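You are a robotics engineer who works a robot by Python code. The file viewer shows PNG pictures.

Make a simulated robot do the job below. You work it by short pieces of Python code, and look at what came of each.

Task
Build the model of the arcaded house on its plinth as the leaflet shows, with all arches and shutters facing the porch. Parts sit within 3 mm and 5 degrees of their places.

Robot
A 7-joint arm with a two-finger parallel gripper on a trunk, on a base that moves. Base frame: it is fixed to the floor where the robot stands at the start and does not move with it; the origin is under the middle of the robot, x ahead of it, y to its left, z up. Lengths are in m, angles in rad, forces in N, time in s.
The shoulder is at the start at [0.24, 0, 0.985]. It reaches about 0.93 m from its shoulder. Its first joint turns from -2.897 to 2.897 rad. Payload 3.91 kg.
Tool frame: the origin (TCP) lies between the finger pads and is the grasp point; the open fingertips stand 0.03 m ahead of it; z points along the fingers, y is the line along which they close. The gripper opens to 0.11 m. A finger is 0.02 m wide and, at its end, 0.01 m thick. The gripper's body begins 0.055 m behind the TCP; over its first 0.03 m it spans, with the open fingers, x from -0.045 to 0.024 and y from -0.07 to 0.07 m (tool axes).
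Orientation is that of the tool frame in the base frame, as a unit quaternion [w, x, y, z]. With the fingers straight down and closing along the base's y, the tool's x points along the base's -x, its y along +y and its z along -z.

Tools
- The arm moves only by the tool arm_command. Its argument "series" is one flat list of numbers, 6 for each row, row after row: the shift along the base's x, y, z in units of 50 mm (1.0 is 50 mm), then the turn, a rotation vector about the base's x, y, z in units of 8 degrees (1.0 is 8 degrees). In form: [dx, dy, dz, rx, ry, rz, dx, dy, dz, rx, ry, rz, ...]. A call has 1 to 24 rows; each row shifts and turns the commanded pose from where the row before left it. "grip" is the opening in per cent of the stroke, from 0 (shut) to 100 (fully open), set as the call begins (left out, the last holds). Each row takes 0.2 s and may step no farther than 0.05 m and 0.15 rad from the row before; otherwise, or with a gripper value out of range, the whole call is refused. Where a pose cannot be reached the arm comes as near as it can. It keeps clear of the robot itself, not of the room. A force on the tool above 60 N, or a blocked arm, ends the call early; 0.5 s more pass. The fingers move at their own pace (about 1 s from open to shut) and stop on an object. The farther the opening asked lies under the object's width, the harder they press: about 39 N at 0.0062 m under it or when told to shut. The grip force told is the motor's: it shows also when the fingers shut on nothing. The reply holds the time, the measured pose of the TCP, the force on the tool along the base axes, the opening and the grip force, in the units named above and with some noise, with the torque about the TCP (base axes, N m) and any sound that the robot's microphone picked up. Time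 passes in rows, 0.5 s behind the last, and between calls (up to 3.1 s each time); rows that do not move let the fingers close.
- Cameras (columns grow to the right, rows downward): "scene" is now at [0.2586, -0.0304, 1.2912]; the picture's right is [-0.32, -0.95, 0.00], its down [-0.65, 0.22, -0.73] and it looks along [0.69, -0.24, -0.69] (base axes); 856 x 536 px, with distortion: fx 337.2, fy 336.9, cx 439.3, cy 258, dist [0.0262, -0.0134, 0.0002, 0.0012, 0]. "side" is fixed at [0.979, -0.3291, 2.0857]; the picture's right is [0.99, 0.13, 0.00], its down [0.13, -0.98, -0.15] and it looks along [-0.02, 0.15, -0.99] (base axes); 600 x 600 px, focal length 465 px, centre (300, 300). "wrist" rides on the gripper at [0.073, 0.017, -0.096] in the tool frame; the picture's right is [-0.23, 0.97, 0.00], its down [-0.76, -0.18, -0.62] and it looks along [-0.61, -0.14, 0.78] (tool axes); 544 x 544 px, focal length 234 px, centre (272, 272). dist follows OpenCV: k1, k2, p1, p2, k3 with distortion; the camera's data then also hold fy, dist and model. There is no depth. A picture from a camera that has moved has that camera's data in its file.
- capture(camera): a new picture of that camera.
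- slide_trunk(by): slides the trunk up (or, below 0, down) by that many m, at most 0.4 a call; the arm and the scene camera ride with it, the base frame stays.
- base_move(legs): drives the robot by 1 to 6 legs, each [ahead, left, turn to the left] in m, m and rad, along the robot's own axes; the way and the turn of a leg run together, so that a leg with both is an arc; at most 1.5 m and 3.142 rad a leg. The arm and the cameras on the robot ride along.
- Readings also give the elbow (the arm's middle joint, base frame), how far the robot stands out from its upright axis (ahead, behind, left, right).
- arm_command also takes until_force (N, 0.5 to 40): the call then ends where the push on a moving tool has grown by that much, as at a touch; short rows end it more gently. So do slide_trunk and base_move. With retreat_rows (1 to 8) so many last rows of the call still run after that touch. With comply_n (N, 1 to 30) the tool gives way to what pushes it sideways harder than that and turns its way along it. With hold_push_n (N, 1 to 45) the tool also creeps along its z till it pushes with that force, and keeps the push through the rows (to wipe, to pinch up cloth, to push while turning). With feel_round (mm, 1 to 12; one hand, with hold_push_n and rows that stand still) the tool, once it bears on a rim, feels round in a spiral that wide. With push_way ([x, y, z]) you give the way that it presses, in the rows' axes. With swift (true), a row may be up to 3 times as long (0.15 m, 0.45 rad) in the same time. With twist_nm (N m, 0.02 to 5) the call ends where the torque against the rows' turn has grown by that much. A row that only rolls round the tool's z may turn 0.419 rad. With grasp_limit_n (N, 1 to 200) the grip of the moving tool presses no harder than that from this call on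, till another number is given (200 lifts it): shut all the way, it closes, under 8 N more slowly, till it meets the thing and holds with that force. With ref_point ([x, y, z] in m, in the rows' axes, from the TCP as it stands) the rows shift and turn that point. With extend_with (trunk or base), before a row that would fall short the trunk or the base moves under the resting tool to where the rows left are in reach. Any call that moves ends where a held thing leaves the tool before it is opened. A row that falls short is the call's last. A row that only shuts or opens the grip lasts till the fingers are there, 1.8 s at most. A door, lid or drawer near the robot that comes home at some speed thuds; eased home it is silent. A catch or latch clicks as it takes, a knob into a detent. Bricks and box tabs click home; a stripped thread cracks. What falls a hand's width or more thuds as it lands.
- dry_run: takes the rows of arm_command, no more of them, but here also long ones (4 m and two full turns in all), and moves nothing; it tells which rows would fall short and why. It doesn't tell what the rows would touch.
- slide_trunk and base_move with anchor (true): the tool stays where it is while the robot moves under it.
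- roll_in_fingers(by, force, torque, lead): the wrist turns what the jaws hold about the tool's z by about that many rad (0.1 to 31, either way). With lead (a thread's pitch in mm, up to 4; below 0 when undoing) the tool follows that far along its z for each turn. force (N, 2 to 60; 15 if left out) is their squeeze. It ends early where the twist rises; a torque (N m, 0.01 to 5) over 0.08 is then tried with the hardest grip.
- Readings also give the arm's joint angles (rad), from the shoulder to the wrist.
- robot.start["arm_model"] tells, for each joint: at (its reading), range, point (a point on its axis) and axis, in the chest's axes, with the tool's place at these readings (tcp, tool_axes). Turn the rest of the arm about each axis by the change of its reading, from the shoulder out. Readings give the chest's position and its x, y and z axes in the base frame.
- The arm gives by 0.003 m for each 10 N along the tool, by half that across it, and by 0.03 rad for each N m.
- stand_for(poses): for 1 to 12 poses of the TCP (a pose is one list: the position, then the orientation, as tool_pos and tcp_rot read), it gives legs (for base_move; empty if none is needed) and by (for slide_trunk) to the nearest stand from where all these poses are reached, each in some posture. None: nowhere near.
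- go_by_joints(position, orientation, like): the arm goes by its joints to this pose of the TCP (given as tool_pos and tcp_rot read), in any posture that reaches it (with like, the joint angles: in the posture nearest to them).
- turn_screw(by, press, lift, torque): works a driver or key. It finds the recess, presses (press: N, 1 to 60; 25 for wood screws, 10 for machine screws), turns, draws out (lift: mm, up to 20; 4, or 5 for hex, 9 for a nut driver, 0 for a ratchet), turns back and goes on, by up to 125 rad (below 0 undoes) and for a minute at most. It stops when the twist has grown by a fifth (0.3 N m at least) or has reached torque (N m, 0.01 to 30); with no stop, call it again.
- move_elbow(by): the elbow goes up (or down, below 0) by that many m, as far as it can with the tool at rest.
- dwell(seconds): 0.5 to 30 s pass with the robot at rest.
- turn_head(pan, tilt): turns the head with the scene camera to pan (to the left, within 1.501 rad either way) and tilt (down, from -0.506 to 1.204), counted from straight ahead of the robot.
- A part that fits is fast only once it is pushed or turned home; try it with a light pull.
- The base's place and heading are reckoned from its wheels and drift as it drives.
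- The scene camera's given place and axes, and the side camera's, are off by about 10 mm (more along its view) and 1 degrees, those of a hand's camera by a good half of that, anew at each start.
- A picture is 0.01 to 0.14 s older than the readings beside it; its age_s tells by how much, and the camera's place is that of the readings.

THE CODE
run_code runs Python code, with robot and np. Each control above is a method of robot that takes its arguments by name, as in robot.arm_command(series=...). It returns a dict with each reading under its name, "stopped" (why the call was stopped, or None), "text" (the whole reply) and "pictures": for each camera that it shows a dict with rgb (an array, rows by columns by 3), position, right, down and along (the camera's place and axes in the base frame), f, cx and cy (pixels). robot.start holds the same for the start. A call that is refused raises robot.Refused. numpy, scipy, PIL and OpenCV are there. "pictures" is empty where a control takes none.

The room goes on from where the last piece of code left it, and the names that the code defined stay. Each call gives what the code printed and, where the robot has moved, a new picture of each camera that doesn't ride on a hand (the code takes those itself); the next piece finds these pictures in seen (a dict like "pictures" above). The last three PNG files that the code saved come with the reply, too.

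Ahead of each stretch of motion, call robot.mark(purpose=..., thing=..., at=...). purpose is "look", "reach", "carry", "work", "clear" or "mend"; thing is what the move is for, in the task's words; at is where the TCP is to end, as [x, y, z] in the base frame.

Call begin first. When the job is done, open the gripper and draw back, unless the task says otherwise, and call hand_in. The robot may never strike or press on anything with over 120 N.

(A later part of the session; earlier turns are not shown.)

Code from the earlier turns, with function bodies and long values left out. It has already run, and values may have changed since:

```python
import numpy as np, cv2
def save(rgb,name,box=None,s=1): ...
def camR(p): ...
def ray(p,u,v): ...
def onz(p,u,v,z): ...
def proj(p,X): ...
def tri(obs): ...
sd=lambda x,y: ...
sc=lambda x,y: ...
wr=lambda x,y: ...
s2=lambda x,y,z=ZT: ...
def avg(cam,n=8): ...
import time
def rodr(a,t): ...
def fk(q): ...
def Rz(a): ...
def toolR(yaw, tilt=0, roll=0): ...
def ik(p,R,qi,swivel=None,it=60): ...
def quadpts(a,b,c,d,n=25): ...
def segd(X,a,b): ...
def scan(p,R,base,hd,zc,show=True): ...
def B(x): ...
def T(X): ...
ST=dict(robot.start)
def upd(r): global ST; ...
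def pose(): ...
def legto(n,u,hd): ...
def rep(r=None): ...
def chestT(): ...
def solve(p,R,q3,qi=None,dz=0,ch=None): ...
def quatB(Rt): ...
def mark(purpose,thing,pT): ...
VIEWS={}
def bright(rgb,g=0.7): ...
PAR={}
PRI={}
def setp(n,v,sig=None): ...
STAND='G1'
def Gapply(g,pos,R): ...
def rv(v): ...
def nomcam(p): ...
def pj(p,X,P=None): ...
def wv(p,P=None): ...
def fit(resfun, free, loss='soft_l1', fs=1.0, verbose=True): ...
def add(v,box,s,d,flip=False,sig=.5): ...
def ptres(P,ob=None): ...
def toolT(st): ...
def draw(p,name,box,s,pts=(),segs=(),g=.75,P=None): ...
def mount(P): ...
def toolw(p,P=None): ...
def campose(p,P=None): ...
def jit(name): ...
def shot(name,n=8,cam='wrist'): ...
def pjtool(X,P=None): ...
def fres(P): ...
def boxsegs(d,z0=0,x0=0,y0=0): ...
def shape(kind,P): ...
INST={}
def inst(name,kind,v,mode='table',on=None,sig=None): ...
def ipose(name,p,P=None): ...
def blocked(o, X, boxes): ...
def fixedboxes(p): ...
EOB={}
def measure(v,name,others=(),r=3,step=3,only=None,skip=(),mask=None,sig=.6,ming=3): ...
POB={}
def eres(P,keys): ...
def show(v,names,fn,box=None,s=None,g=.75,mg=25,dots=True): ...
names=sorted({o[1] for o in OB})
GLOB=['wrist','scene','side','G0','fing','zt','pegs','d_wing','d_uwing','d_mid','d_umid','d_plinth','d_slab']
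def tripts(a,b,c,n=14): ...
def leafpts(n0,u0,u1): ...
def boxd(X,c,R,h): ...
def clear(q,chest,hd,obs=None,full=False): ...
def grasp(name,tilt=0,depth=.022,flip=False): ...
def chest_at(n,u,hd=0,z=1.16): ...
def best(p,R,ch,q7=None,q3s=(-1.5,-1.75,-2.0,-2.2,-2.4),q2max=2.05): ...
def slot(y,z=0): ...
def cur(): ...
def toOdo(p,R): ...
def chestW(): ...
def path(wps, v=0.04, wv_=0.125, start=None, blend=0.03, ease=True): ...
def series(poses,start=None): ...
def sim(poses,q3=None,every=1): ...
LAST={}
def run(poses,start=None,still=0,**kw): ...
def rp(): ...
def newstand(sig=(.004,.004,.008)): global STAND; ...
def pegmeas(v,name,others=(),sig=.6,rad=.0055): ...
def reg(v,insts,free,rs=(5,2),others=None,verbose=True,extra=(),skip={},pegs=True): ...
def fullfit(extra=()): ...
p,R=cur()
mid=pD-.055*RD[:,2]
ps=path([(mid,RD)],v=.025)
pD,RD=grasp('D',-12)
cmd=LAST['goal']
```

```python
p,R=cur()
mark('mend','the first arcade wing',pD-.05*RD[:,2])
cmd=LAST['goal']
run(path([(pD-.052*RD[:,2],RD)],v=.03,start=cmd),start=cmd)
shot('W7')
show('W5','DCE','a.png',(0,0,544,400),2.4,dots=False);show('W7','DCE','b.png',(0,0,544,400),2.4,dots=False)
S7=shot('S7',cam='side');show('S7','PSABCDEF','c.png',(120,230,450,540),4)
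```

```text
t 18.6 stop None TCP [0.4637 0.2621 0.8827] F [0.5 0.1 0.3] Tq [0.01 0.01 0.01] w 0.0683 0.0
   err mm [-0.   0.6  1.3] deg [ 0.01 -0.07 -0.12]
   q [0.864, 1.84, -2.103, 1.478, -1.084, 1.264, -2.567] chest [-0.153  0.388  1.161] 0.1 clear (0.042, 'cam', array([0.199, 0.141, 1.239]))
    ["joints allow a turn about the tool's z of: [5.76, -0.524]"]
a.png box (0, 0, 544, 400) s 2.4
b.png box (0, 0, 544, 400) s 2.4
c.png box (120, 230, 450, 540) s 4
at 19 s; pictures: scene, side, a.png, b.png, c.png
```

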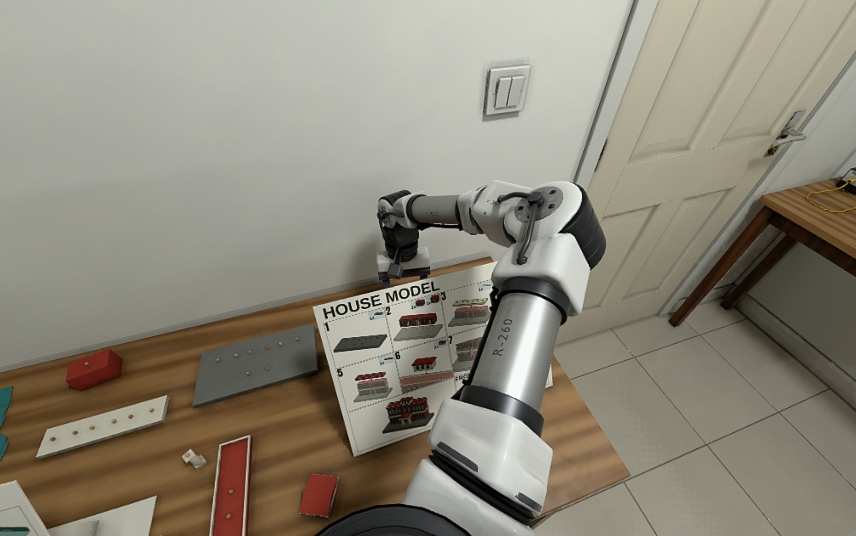

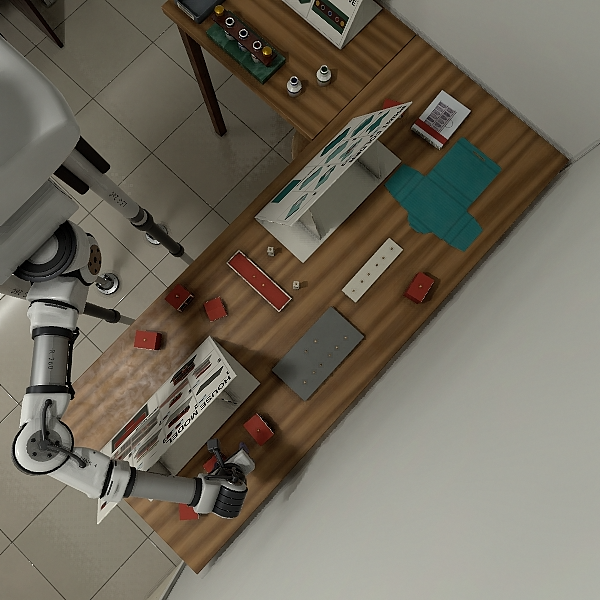

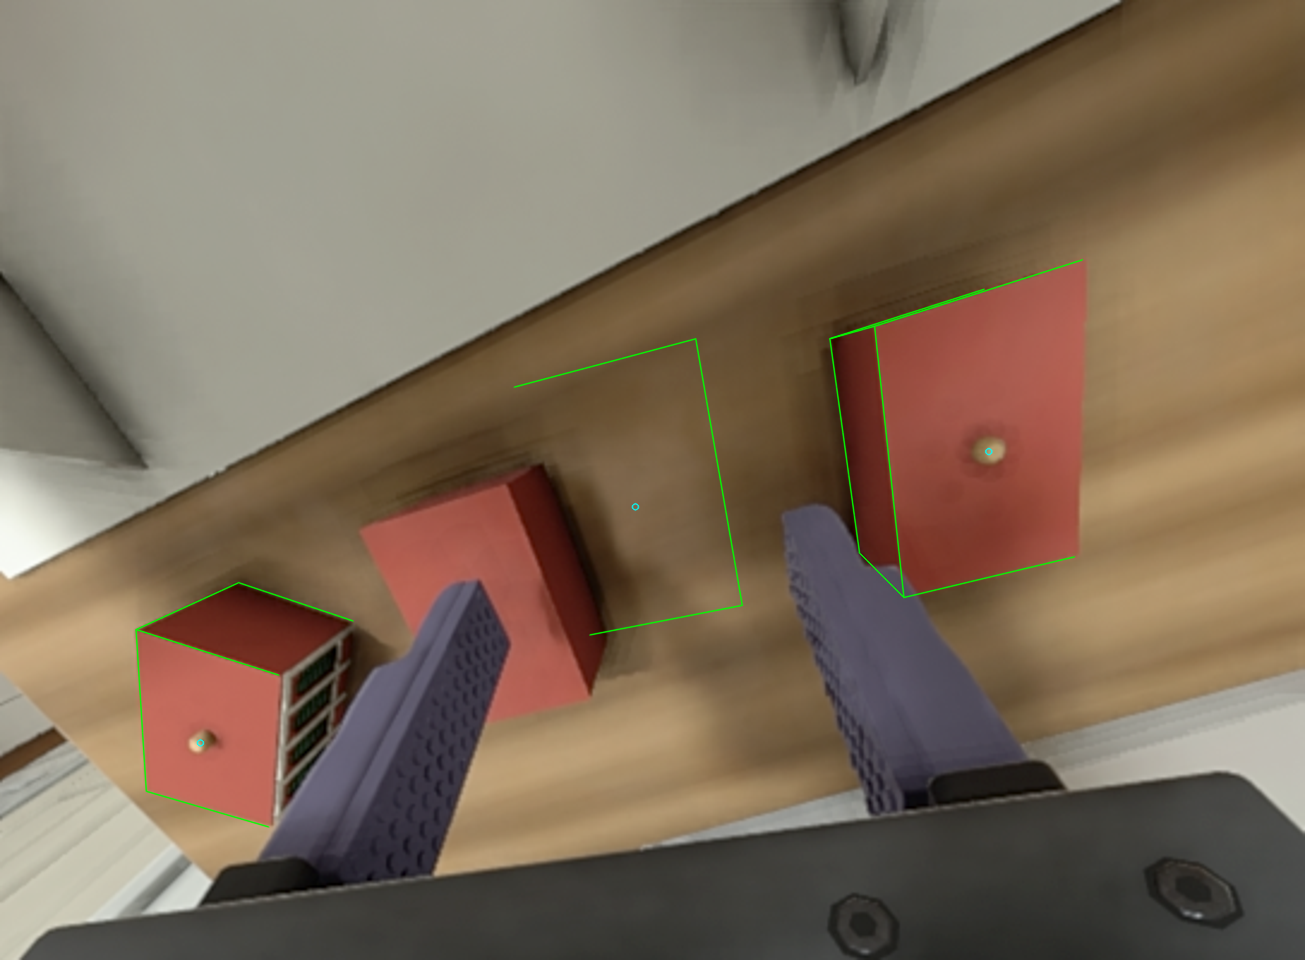

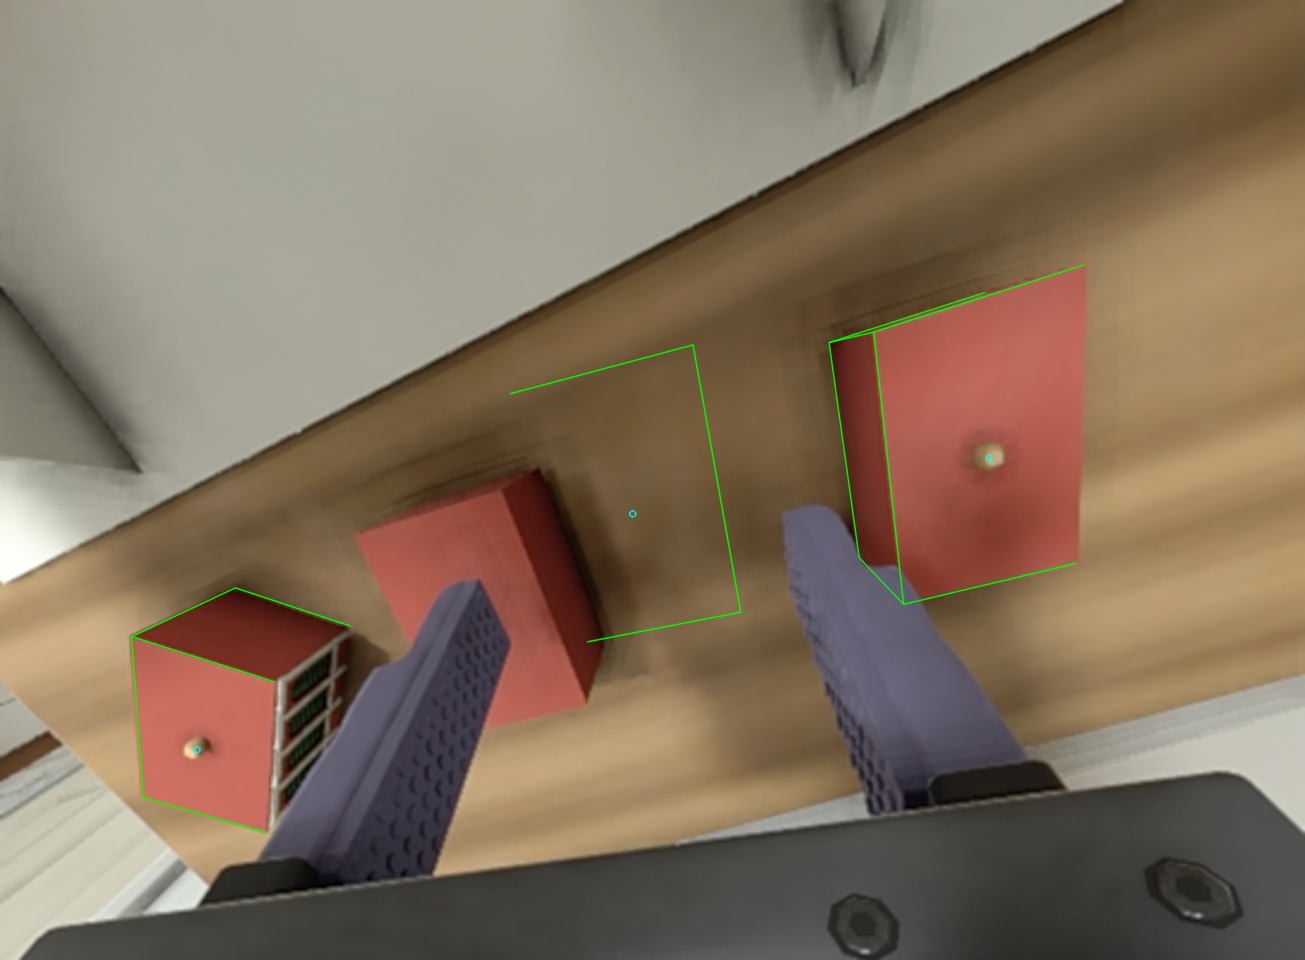

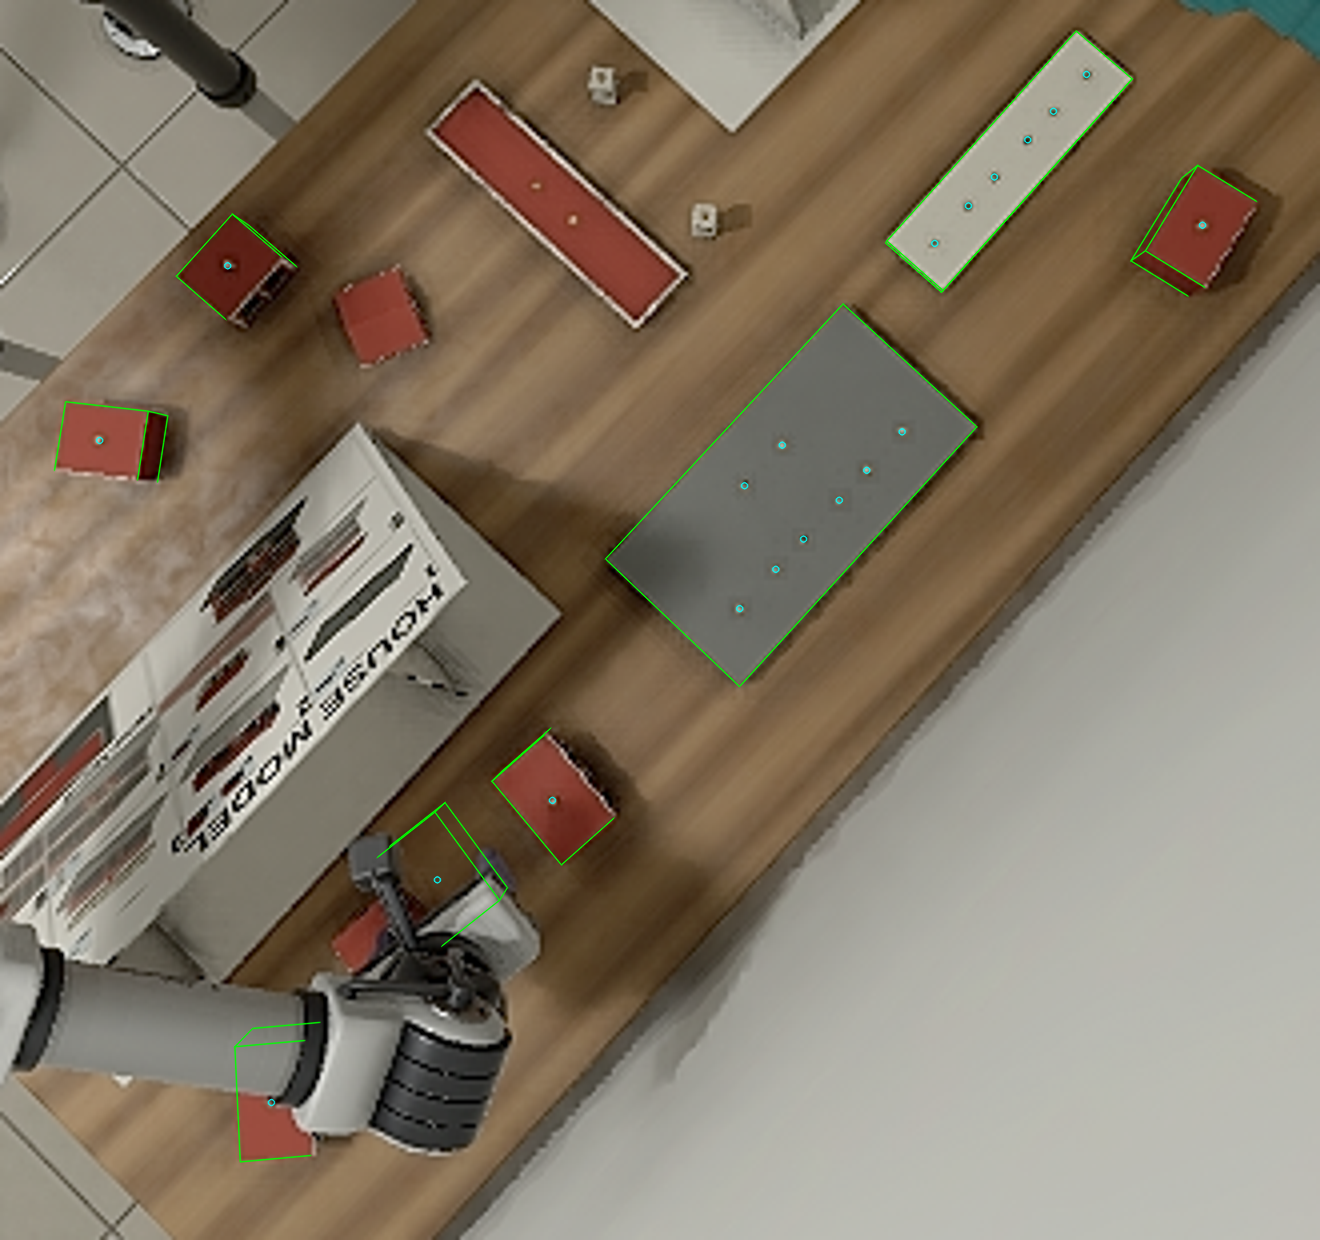

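```python
w7=wv(VIEWS['W7']);zz=PAR['zt'][0]+.045
a=onz(w7,504/2.4,489/2.4,zz);b=onz(w7,585/2.4,703/2.4,zz);c_=onz(w7,357/2.4,537/2.4,zz);print(a,b,c_)
ctr=(b+c_)/2;yw=np.arctan2(*(a-c_)[[1,0]]);print(ctr,yw)
for v in('W5',): EOB.pop((v,'D'),None);POB.pop((v,'D'),None)
inst('D2','wing',[ctr[0],ctr[1],yw])
LIVE=['P','S','A','B','C','D2','E','F']
reg('W7',['D2','C','E'],['oD2','JW7'],others=LIVE)
reg('W5',['D2','C','E'],['oD2','JW5'],others=LIVE,extra=[('W7','D2')])
show('W7',['D2'],'a.png',mg=30)
def sagsim(p,R,q3s=(-1.9,-2.0,-2.1,-2.2,-2.3,-2.4)):
    for q3 in q3s: q,ok,cl=solve(p,R,q3,ch=chestW());print(q3,ok,q.round(2),clear(q,*chestW(),full=True))
pD,RD=grasp('D2',-12,depth=.020);print(pD);sagsim(pD,RD)
```

```text
[0.4283 0.2341 0.8231] [0.4969 0.2254 0.8231] [0.424  0.1883 0.8231]
[0.4604 0.2068 0.8231] 1.476030584804349
  D2 n 119 med 0.18;  C n 121 med 0.21;  E n 89 med 0.19;
   oD2 [0.461  0.2066 1.4632] [0.0001 0.0001 0.004 ]
   JW7 [ 0.0005  0.0001 -0.0001  0.0013  0.0013  0.0008] [0.0001 0.0001 0.0001 0.001  0.0013 0.0004]
  D2 n 119 med 0.18;  C n 125 med 0.18;  E n 89 med 0.19;
   oD2 [0.461  0.2066 1.4632] [0.0001 0.0001 0.0028]
   JW5 [0.0002 0.0005 0.0005 0.0009 0.0008 0.0017] [0.0001 0.0001 0.0001 0.0009 0.0013 0.0004]
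a.png box (116, 164, 282, 336) s 6
[0.4672 0.2059 0.8325]
-1.9 True [ 0.97  1.56 -1.9   1.35 -1.41  1.43 -2.69] {'up': 0.139, 'el': 0.011, 'fore': -0.002, 'wrist': 0.029, 'neck': 0.116, 'body': 0.106, 'cam': 0.066, 'fing': 0.075, 'wall': 0.038}
-2.0 True [ 0.94  1.63 -2.    1.35 -1.31  1.36 -2.7 ] {'up': 0.146, 'el': 0.023, 'fore': 0.01, 'wrist': 0.032, 'neck': 0.116, 'body': 0.106, 'cam': 0.066, 'fing': 0.075, 'wall': 0.038}
-2.1 True [ 0.91  1.7  -2.1   1.35 -1.21  1.28 -2.73] {'up': 0.154, 'el': 0.036, 'fore': 0.021, 'wrist': 0.036, 'neck': 0.116, 'body': 0.106, 'cam': 0.066, 'fing': 0.075, 'wall': 0.038}
-2.2 True [ 0.86  1.76 -2.2   1.35 -1.1   1.22 -2.76] {'up': 0.162, 'el': 0.048, 'fore': 0.031, 'wrist': 0.04, 'neck': 0.116, 'body': 0.106, 'cam': 0.066, 'fing': 0.075, 'wall': 0.038}
-2.3 True [ 0.82  1.82 -2.3   1.35 -1.    1.15 -2.8 ] {'up': 0.17, 'el': 0.059, 'fore': 0.039, 'wrist': 0.044, 'neck': 0.116, 'body': 0.106, 'cam': 0.066, 'fing': 0.075, 'wall': 0.038}
-2.4 True [ 0.77  1.87 -2.4   1.35 -0.89  1.1  -2.84] {'up': 0.178, 'el': 0.069, 'fore': 0.046, 'wrist': 0.047, 'neck': 0.116, 'body': 0.106, 'cam': 0.066, 'fing': 0.075, 'wall': 0.038}
at 19 s; pictures: a.png
```

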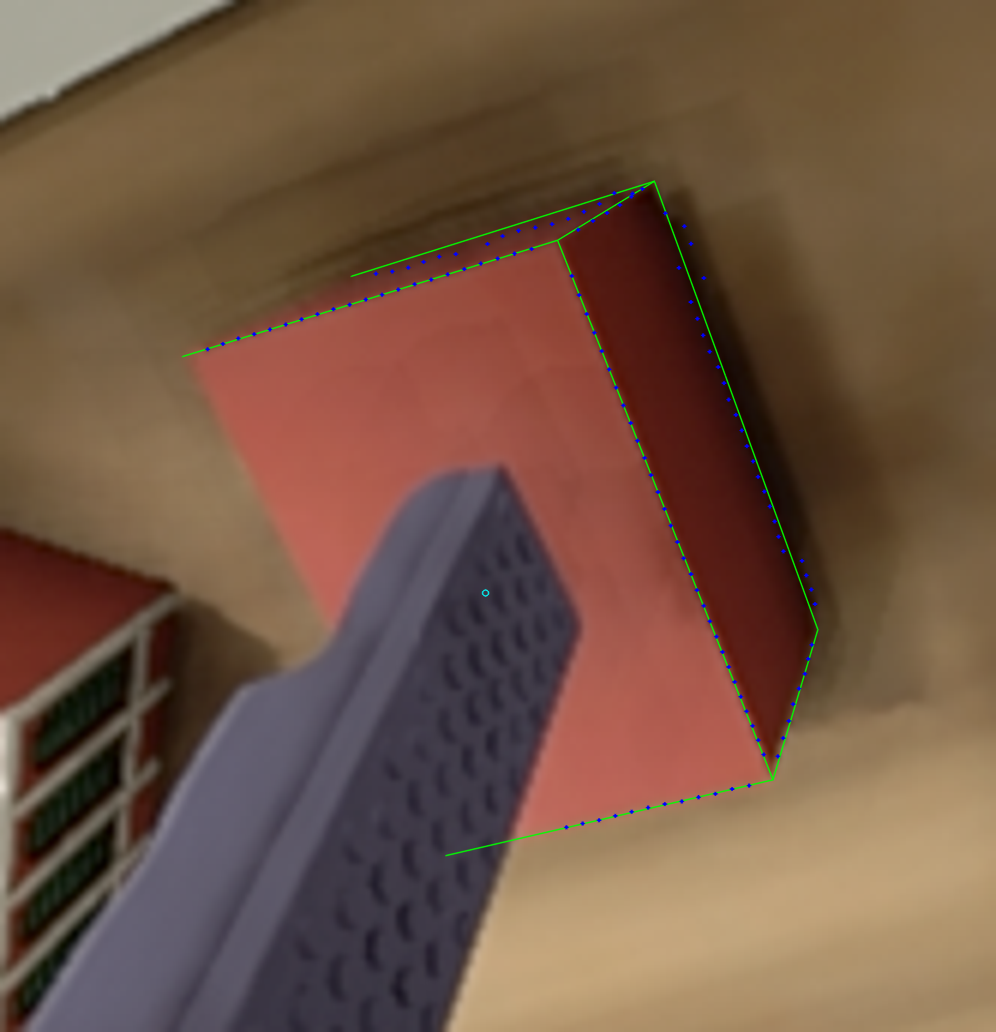

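```python
mark('mend','the first arcade wing',pD)
cmd=LAST['goal'];hov=pD-.048*RD[:,2]
run(path([(hov,RD)],v=.035,start=cmd),start=cmd)
qh=solve(hov,RD,-2.45,ch=chestW());dz=qh[2][2][2]-ST['elbow'][2];print(qh,dz)
r=upd(robot.move_elbow(by=float(dz)));rp()
shot('W8');reg('W8',['D2','C','E'],['oD2','JW8'],others=LIVE,extra=[('W7','D2')])
show('W8',['D2'],'a.png',mg=60)
```

```text
t 19.6 stop None TCP [0.4759 0.2043 0.8785] F [-0.6  0.3  0.5] Tq [-0.01  0.   -0.01] w 0.0683 0.1
   err mm [-1.2 -0.5 -1. ] deg [ 0.29  0.12 -0.32]
   q [0.894, 1.798, -2.103, 1.339, -1.101, 1.319, -2.759] chest [-0.153  0.388  1.161] 0.1 clear (0.029, 'wall', array([0.193, 0.131, 1.224]))
    ["joints allow a turn about the tool's z of: [5.934, -0.175]"]
(array([ 0.73  ,  1.9728, -2.45  ,  1.3388, -0.7626,  1.1304, -2.9052]), True, (0.029, 'wall', array([0.217, 0.178, 1.277]))) 0.050799999999999956
t 20.6 stop None TCP [0.4764 0.2059 0.8784] F [0.2 0.  0. ] Tq [0.   0.01 0.  ] w 0.0683 0.1
   err mm [-0.8  1.1 -1.1] deg [ 0.18  0.09 -0.31]
   q [0.752, 1.96, -2.416, 1.342, -0.792, 1.145, -2.887] chest [-0.153  0.388  1.161] 0.1 clear (0.03, 'wall', array([0.214, 0.172, 1.273]))
  D2 n 81 med 0.13;  C n 133 med 0.19;  E n 97 med 0.16;
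   oD2 [0.461  0.2067 1.4622] [0.0001 0.0001 0.0026]
   JW8 [ 0.0005 -0.0004  0.0009  0.0017 -0.0001  0.0015] [0.0001 0.0001 0.0001 0.0009 0.0013 0.0004]
a.png box (151, 85, 369, 331) s 4
at 21 s; pictures: scene, side, a.png
```

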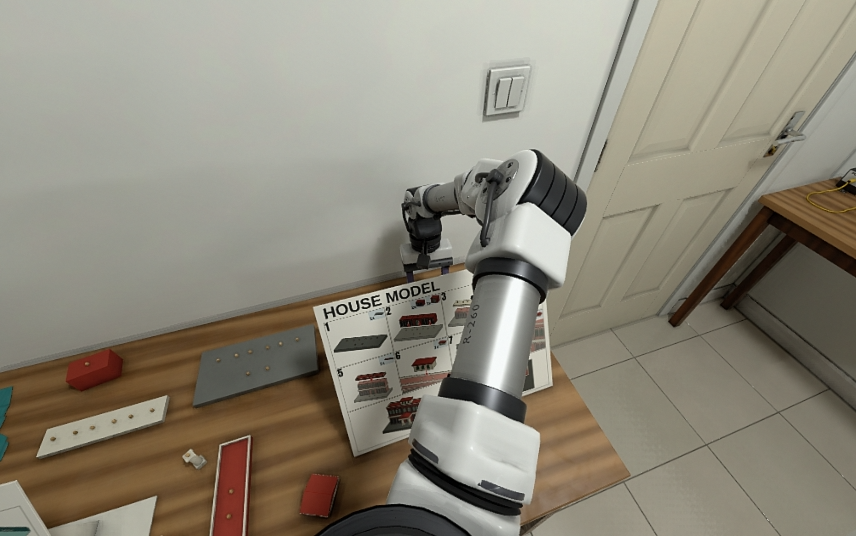

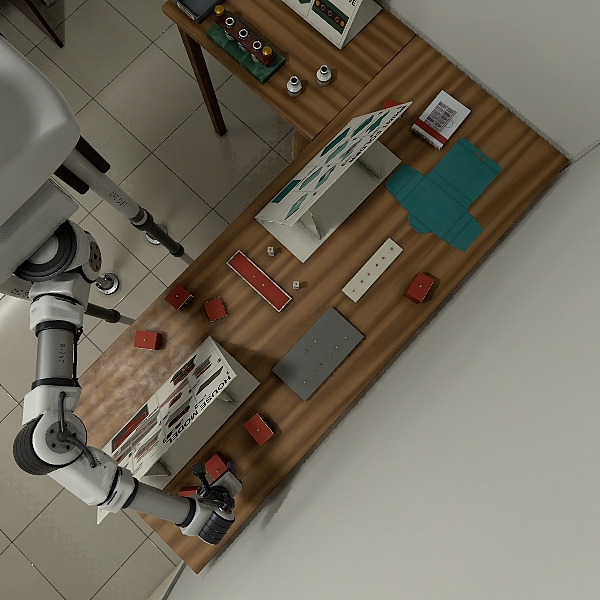

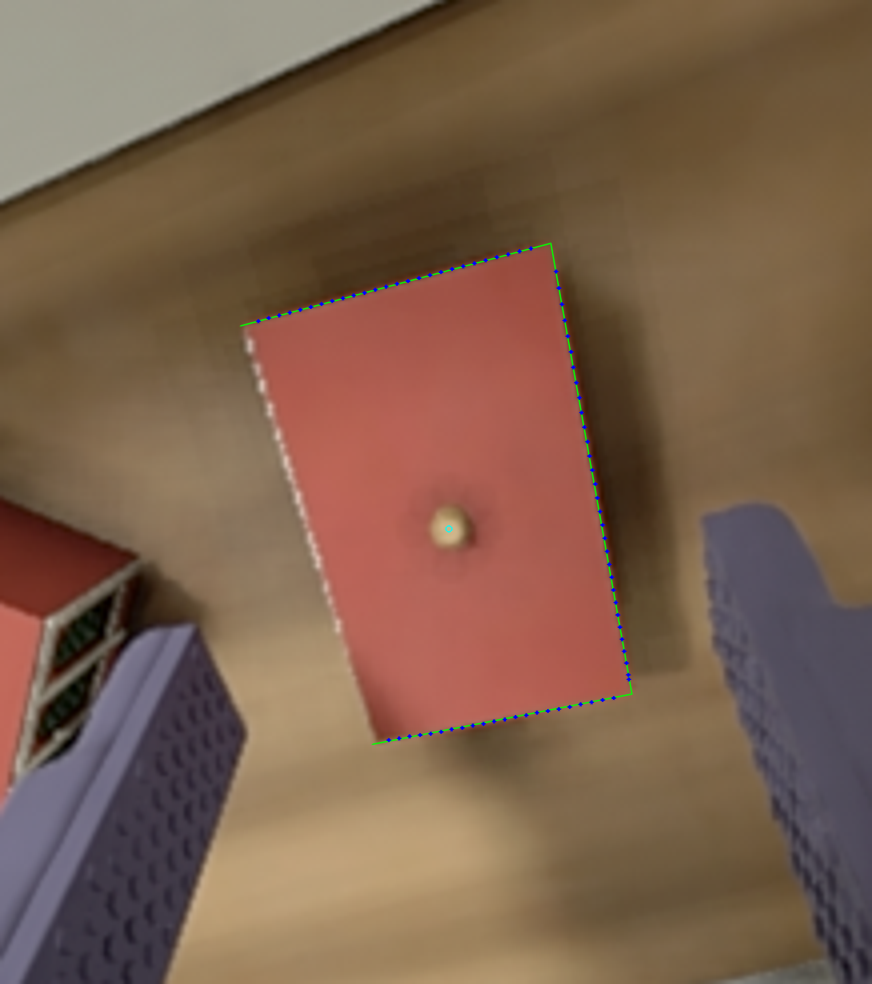

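```python
pD,RD=grasp('D2',-12,depth=.020)
mark('reach','the first arcade wing',pD)
cmd=LAST['goal']
run(path([(pD,RD)],v=.035,start=cmd),start=cmd)
def grip(pc,**kw):
    r=upd(robot.arm_command(series=[0]*6,grip=pc,**kw));rp();return r
if abs(ST['force'][2])<4 and clear(np.array(ST['joint angles']),*chestW())[0]>.015:
    grip(0)
    shot('W9')
    mark('carry','the first arcade wing',pD-.06*RD[:,2])
    show('W9',['D2'],'a.png',(60,30,460,400),3,dots=False)
```

```text
t 21.5 stop None TCP [0.4668 0.2068 0.8316] F [-0.3  0.1 -0.4] Tq [0.   0.01 0.  ] w 0.0683 0.0
   err mm [-0.4  0.8 -0.9] deg [ 0.19  0.09 -0.15]
   q [0.805, 1.834, -2.339, 1.347, -0.956, 1.129, -2.813] chest [-0.153  0.388  1.162] 0.1 clear (0.04, 'wall', array([0.211, 0.151, 1.232]))
    ["joints allow a turn about the tool's z of: [5.934, -0.175]"]
t 22.8 stop None TCP [0.467  0.2067 0.8321] F [ 0.6  0.8 -0.4] Tq [0.02 0.03 0.  ] w 0.045 38.6
   err mm [-0.2  0.7 -0.4] deg [ 0.19  0.09 -0.15]
   q [0.805, 1.836, -2.339, 1.346, -0.955, 1.131, -2.813] chest [-0.153  0.388  1.162] 0.1 clear (0.039, 'wall', array([0.211, 0.152, 1.233]))
    ['mean force: [0.26, 0.06, -0.19]', "joints allow a turn about the tool's z of: [5.934, -0.175]"]
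a.png box (60, 30, 460, 400) s 3
at 23 s; pictures: scene, side, a.png
```

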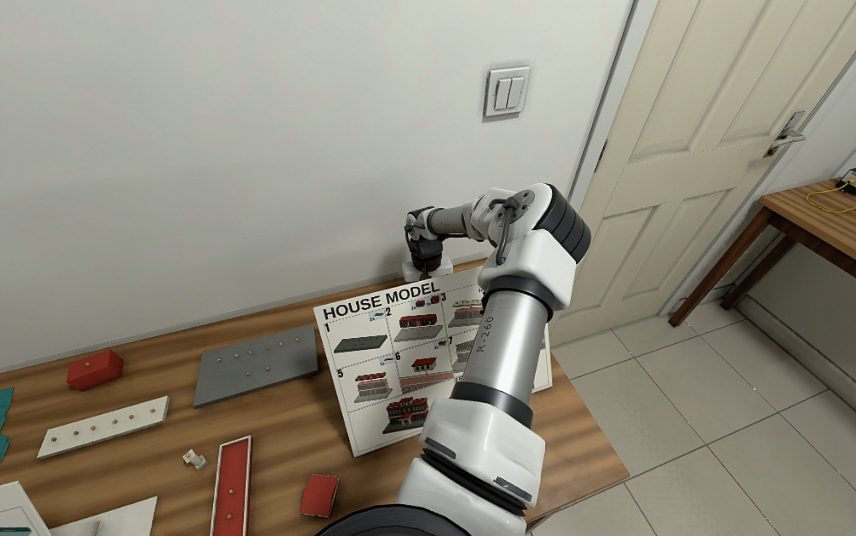

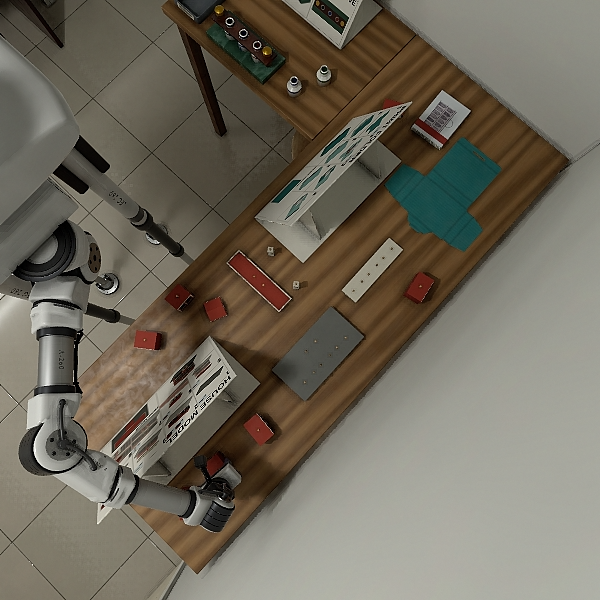

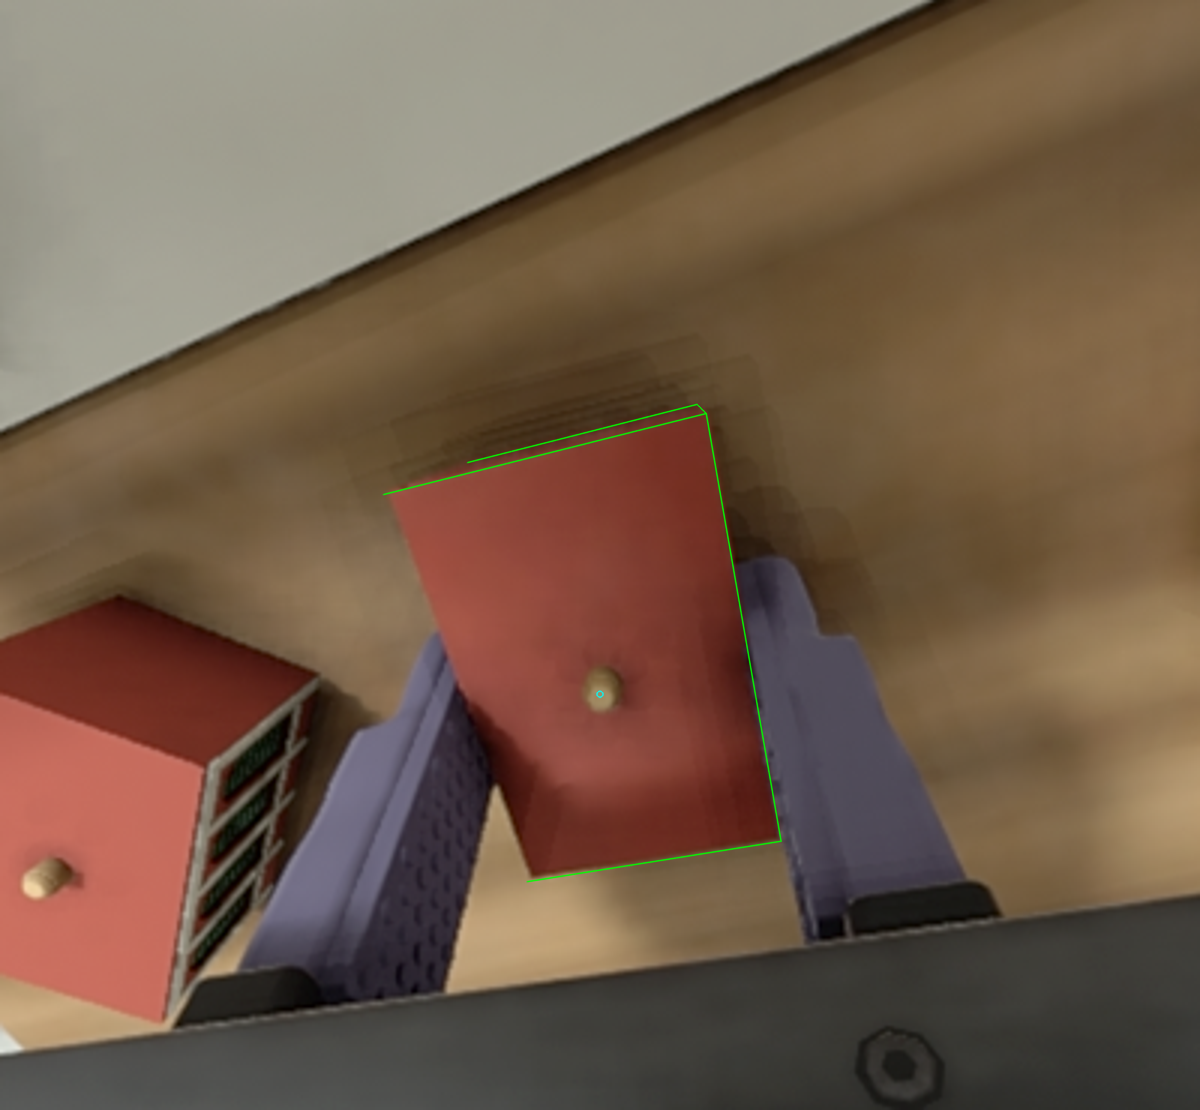

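```python
_shape=shape
def shape(kind,P):
    segs,pts,boxes=_shape(kind,P)
    if kind in('wing','mid'): segs['xF']=boxsegs(P['d_'+kind])['tF']
    return segs,pts,boxes
def hold(name,new,v):
    # the part as it stands now becomes a held one
    p=VIEWS[v];t,R=ipose(name,p);tt,Rt=toolw(p);Rg=Rt.T@R
    inst(new,INST[name]['kind'],np.r_[Rg.T@Rt.T@(t-tt),0,0,0],'held',sig=[.002,.002,.001,.02,.01,.02]);INST[new]['GR']=Rg
    LIVE[LIVE.index(name)]=new
def toolfor(name,t,R):
    v=PAR['o'+name];Rg=INST[name]['GR'];Rt=R@(Rg@rv(v[3:])).T;return t-Rt@Rg@v[:3],Rt
PRI['d_wing']=(np.array([.045,.07,.045]),np.array([.002,.002,.002]))
hold('D2','Dh','W9')
reg('W9',['Dh','E'],['oDh','JW9',('d_wing',[0])],others=LIVE,rs=(4,2),skip={'Dh':('bR','bL','bB','vBR','vBL')})
show('W9',['Dh'],'a.png',mg=15)
t,R=slot(-.064,.025);pH,RH=toolfor('Dh',t,R);print(pH)
p0,R0_=LAST['goal']
ps=path([(p0+[0,0,.075],R0_),(np.array([.47,.36,.945]),rv([0,0,-.65])@R0_),(pH+[0,0,.05],RH),(pH,RH)],v=.042,start=LAST['goal'])
sim(ps,q3=-1.9)
```

```text
Dh n 89 med 0.23;  E n 120 med 0.21;
   oDh [ 0.0001  0.0061 -0.0544 -0.0065 -0.0047  0.0067] [0.0003 0.0005 0.0004 0.0097 0.0077 0.0044]
   JW9 [0.0002 0.0001 0.0006 0.0002 0.0007 0.0001] [0.0002 0.0003 0.0002 0.0013 0.0013 0.0013]
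   d_wing [0.0463 0.0701 0.045 ] [0.0003]
a.png box (174, 149, 336, 338) s 6
[0.475  0.5345 0.8735]
0 [0.467 0.206 0.845] [ 0.97  1.58 -1.9   1.36 -1.39  1.44 -2.68]  (0.009, 'fore', array([0.177, 0.11 , 1.156]))
1 [0.467 0.206 0.881] [ 0.98  1.66 -1.9   1.39 -1.32  1.45 -2.68]  (0.038, 'wall', array([0.175, 0.109, 1.184]))
2 [0.467 0.218 0.908] [ 0.98  1.73 -1.9   1.42 -1.25  1.45 -2.62]  (0.039, 'wall', array([0.176, 0.112, 1.206]))
3 [0.468 0.244 0.917] [ 0.96  1.75 -1.9   1.45 -1.21  1.43 -2.46]  (0.039, 'wall', array([0.181, 0.117, 1.216]))
4 [0.468 0.273 0.924] [ 0.93  1.77 -1.9   1.49 -1.17  1.4  -2.3 ]  (0.04, 'wall', array([0.186, 0.124, 1.224]))
5 [0.469 0.301 0.931] [ 0.91  1.8  -1.9   1.52 -1.13  1.37 -2.14]  (0.042, 'wall', array([0.192, 0.132, 1.232]))
6 [0.469 0.33  0.938] [ 0.88  1.82 -1.9   1.55 -1.1   1.33 -1.97]  (0.044, 'wall', array([0.198, 0.14 , 1.24 ]))
7 [0.47  0.358 0.943] [ 0.85  1.84 -1.9   1.58 -1.07  1.3  -1.81]  (0.044, 'wall', array([0.205, 0.149, 1.247]))
8 [0.471 0.384 0.942] [ 0.82  1.84 -1.9   1.6  -1.07  1.26 -1.65]  (0.043, 'wall', array([0.212, 0.157, 1.248]))
9 [0.471 0.409 0.939] [ 0.78  1.84 -1.9   1.62 -1.08  1.21 -1.48]  (0.043, 'wall', array([0.219, 0.165, 1.247]))
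10 [0.472 0.434 0.936] [ 0.75  1.84 -1.9   1.63 -1.09  1.17 -1.31]  (0.044, 'wall', array([0.227, 0.174, 1.245]))
11 [0.473 0.46  0.933] [ 0.71  1.83 -1.9   1.64 -1.11  1.14 -1.14]  (0.047, 'wall', array([0.235, 0.185, 1.244]))
12 [0.474 0.485 0.93 ] [ 0.67  1.82 -1.9   1.65 -1.14  1.1  -0.97]  (0.05, 'wall', array([0.243, 0.196, 1.242]))
13 [0.474 0.51  0.926] [ 0.63  1.82 -1.9   1.66 -1.18  1.07 -0.79]  (0.055, 'wall', array([0.251, 0.208, 1.239]))
14 [0.475 0.53  0.915] [ 0.59  1.79 -1.9   1.65 -1.23  1.05 -0.64]  (0.06, 'wall', array([0.259, 0.218, 1.228]))
15 [0.475 0.534 0.886] [ 0.59  1.71 -1.9   1.64 -1.32  1.05 -0.59]  (0.052, 'wrist', array([0.264, 0.219, 1.201]))
16 [0.475 0.534 0.873] [ 0.59  1.68 -1.9   1.63 -1.35  1.05 -0.59]  (0.041, 'el', array([0.265, 0.218, 1.188]))
at 23 s; pictures: a.png
```

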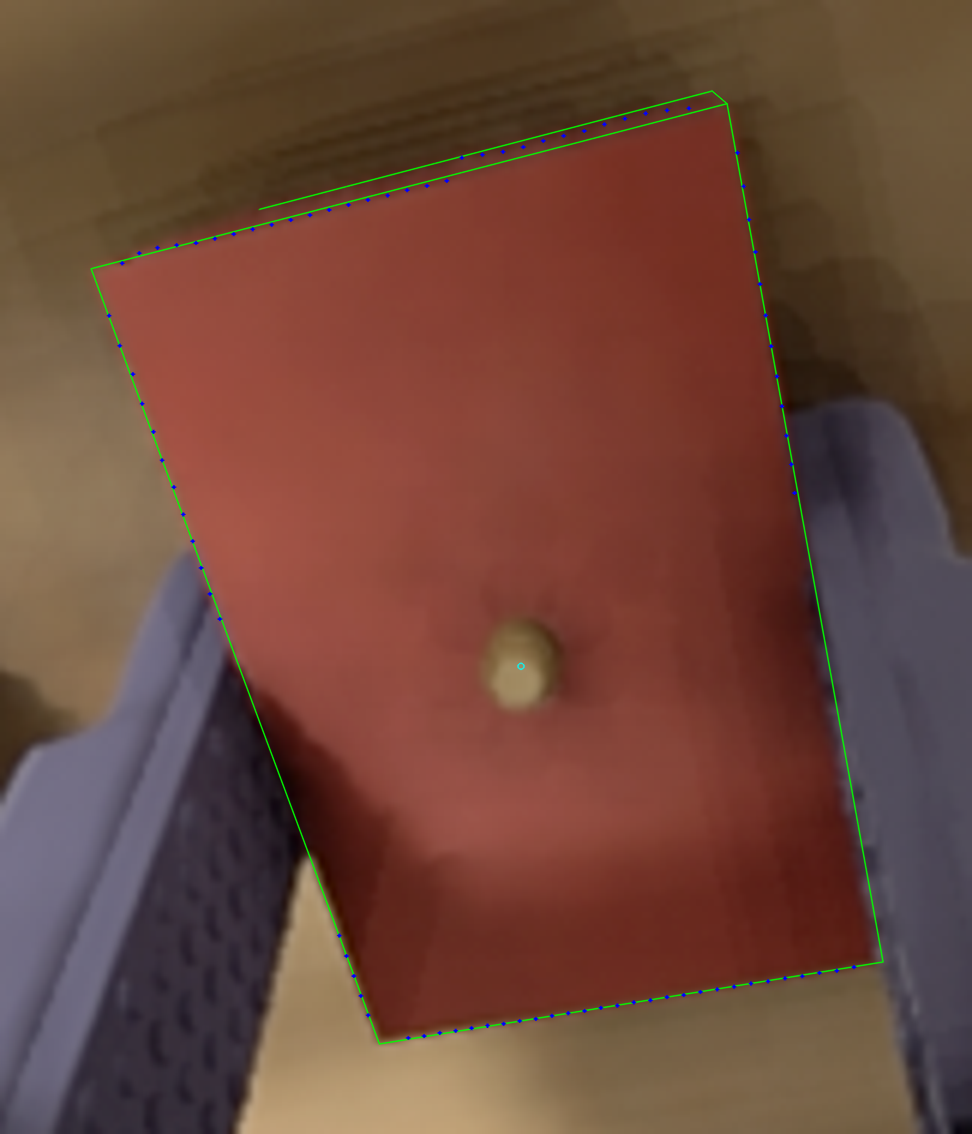

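```python
mark('carry','the first arcade wing',pH-[0,0,.025])
run(ps,start=LAST['goal'])
shot('W10');shot('C10',cam='scene')
reg('W10',['P','Dh'],['oDh','JW10',STAND],others=LIVE,rs=(4,2),skip={'Dh':('bR','bL','bB','vBR','vBL')},extra=[('W9','Dh'),('W3','P')])
show('W10',['P','Dh'],'a.png',(60,0,460,400),3)
save(bright(VIEWS['C10']['rgb']),'b.png',(180,260,340,420),7)
```

```text
t 26.6 stop None TCP [0.4736 0.5327 0.874 ] F [-0.4  0.3 -0.4] Tq [-0.02 -0.03 -0.01] w 0.045 38.9
   err mm [-1.4 -1.7  0.5] deg [ 0.05  0.01 -0.09]
   q [0.511, 1.857, -2.096, 1.637, -1.122, 0.871, -0.667] chest [-0.154  0.388  1.161] 0.1 clear (0.054, 'wrist', array([0.267, 0.244, 1.246]))
    ["joints allow a turn about the tool's z of: [4.014, -2.443]"]
  P n 46 med 0.19;  Dh n 89 med 0.36;
   oDh [ 0.0003  0.0058 -0.0541 -0.028  -0.009   0.012 ] [0.0003 0.0002 0.0002 0.005  0.006  0.0024]
   JW10 [ 0.0007 -0.0002  0.0003  0.0003 -0.0006 -0.0004] [0.0002 0.0002 0.0002 0.0014 0.0014 0.0014]
   G2 [-0.0002  0.0004 -0.0016] [0.0002 0.0001 0.0019]
a.png box (60, 0, 460, 400) s 3
at 27 s; pictures: scene, side, a.png, b.png
```

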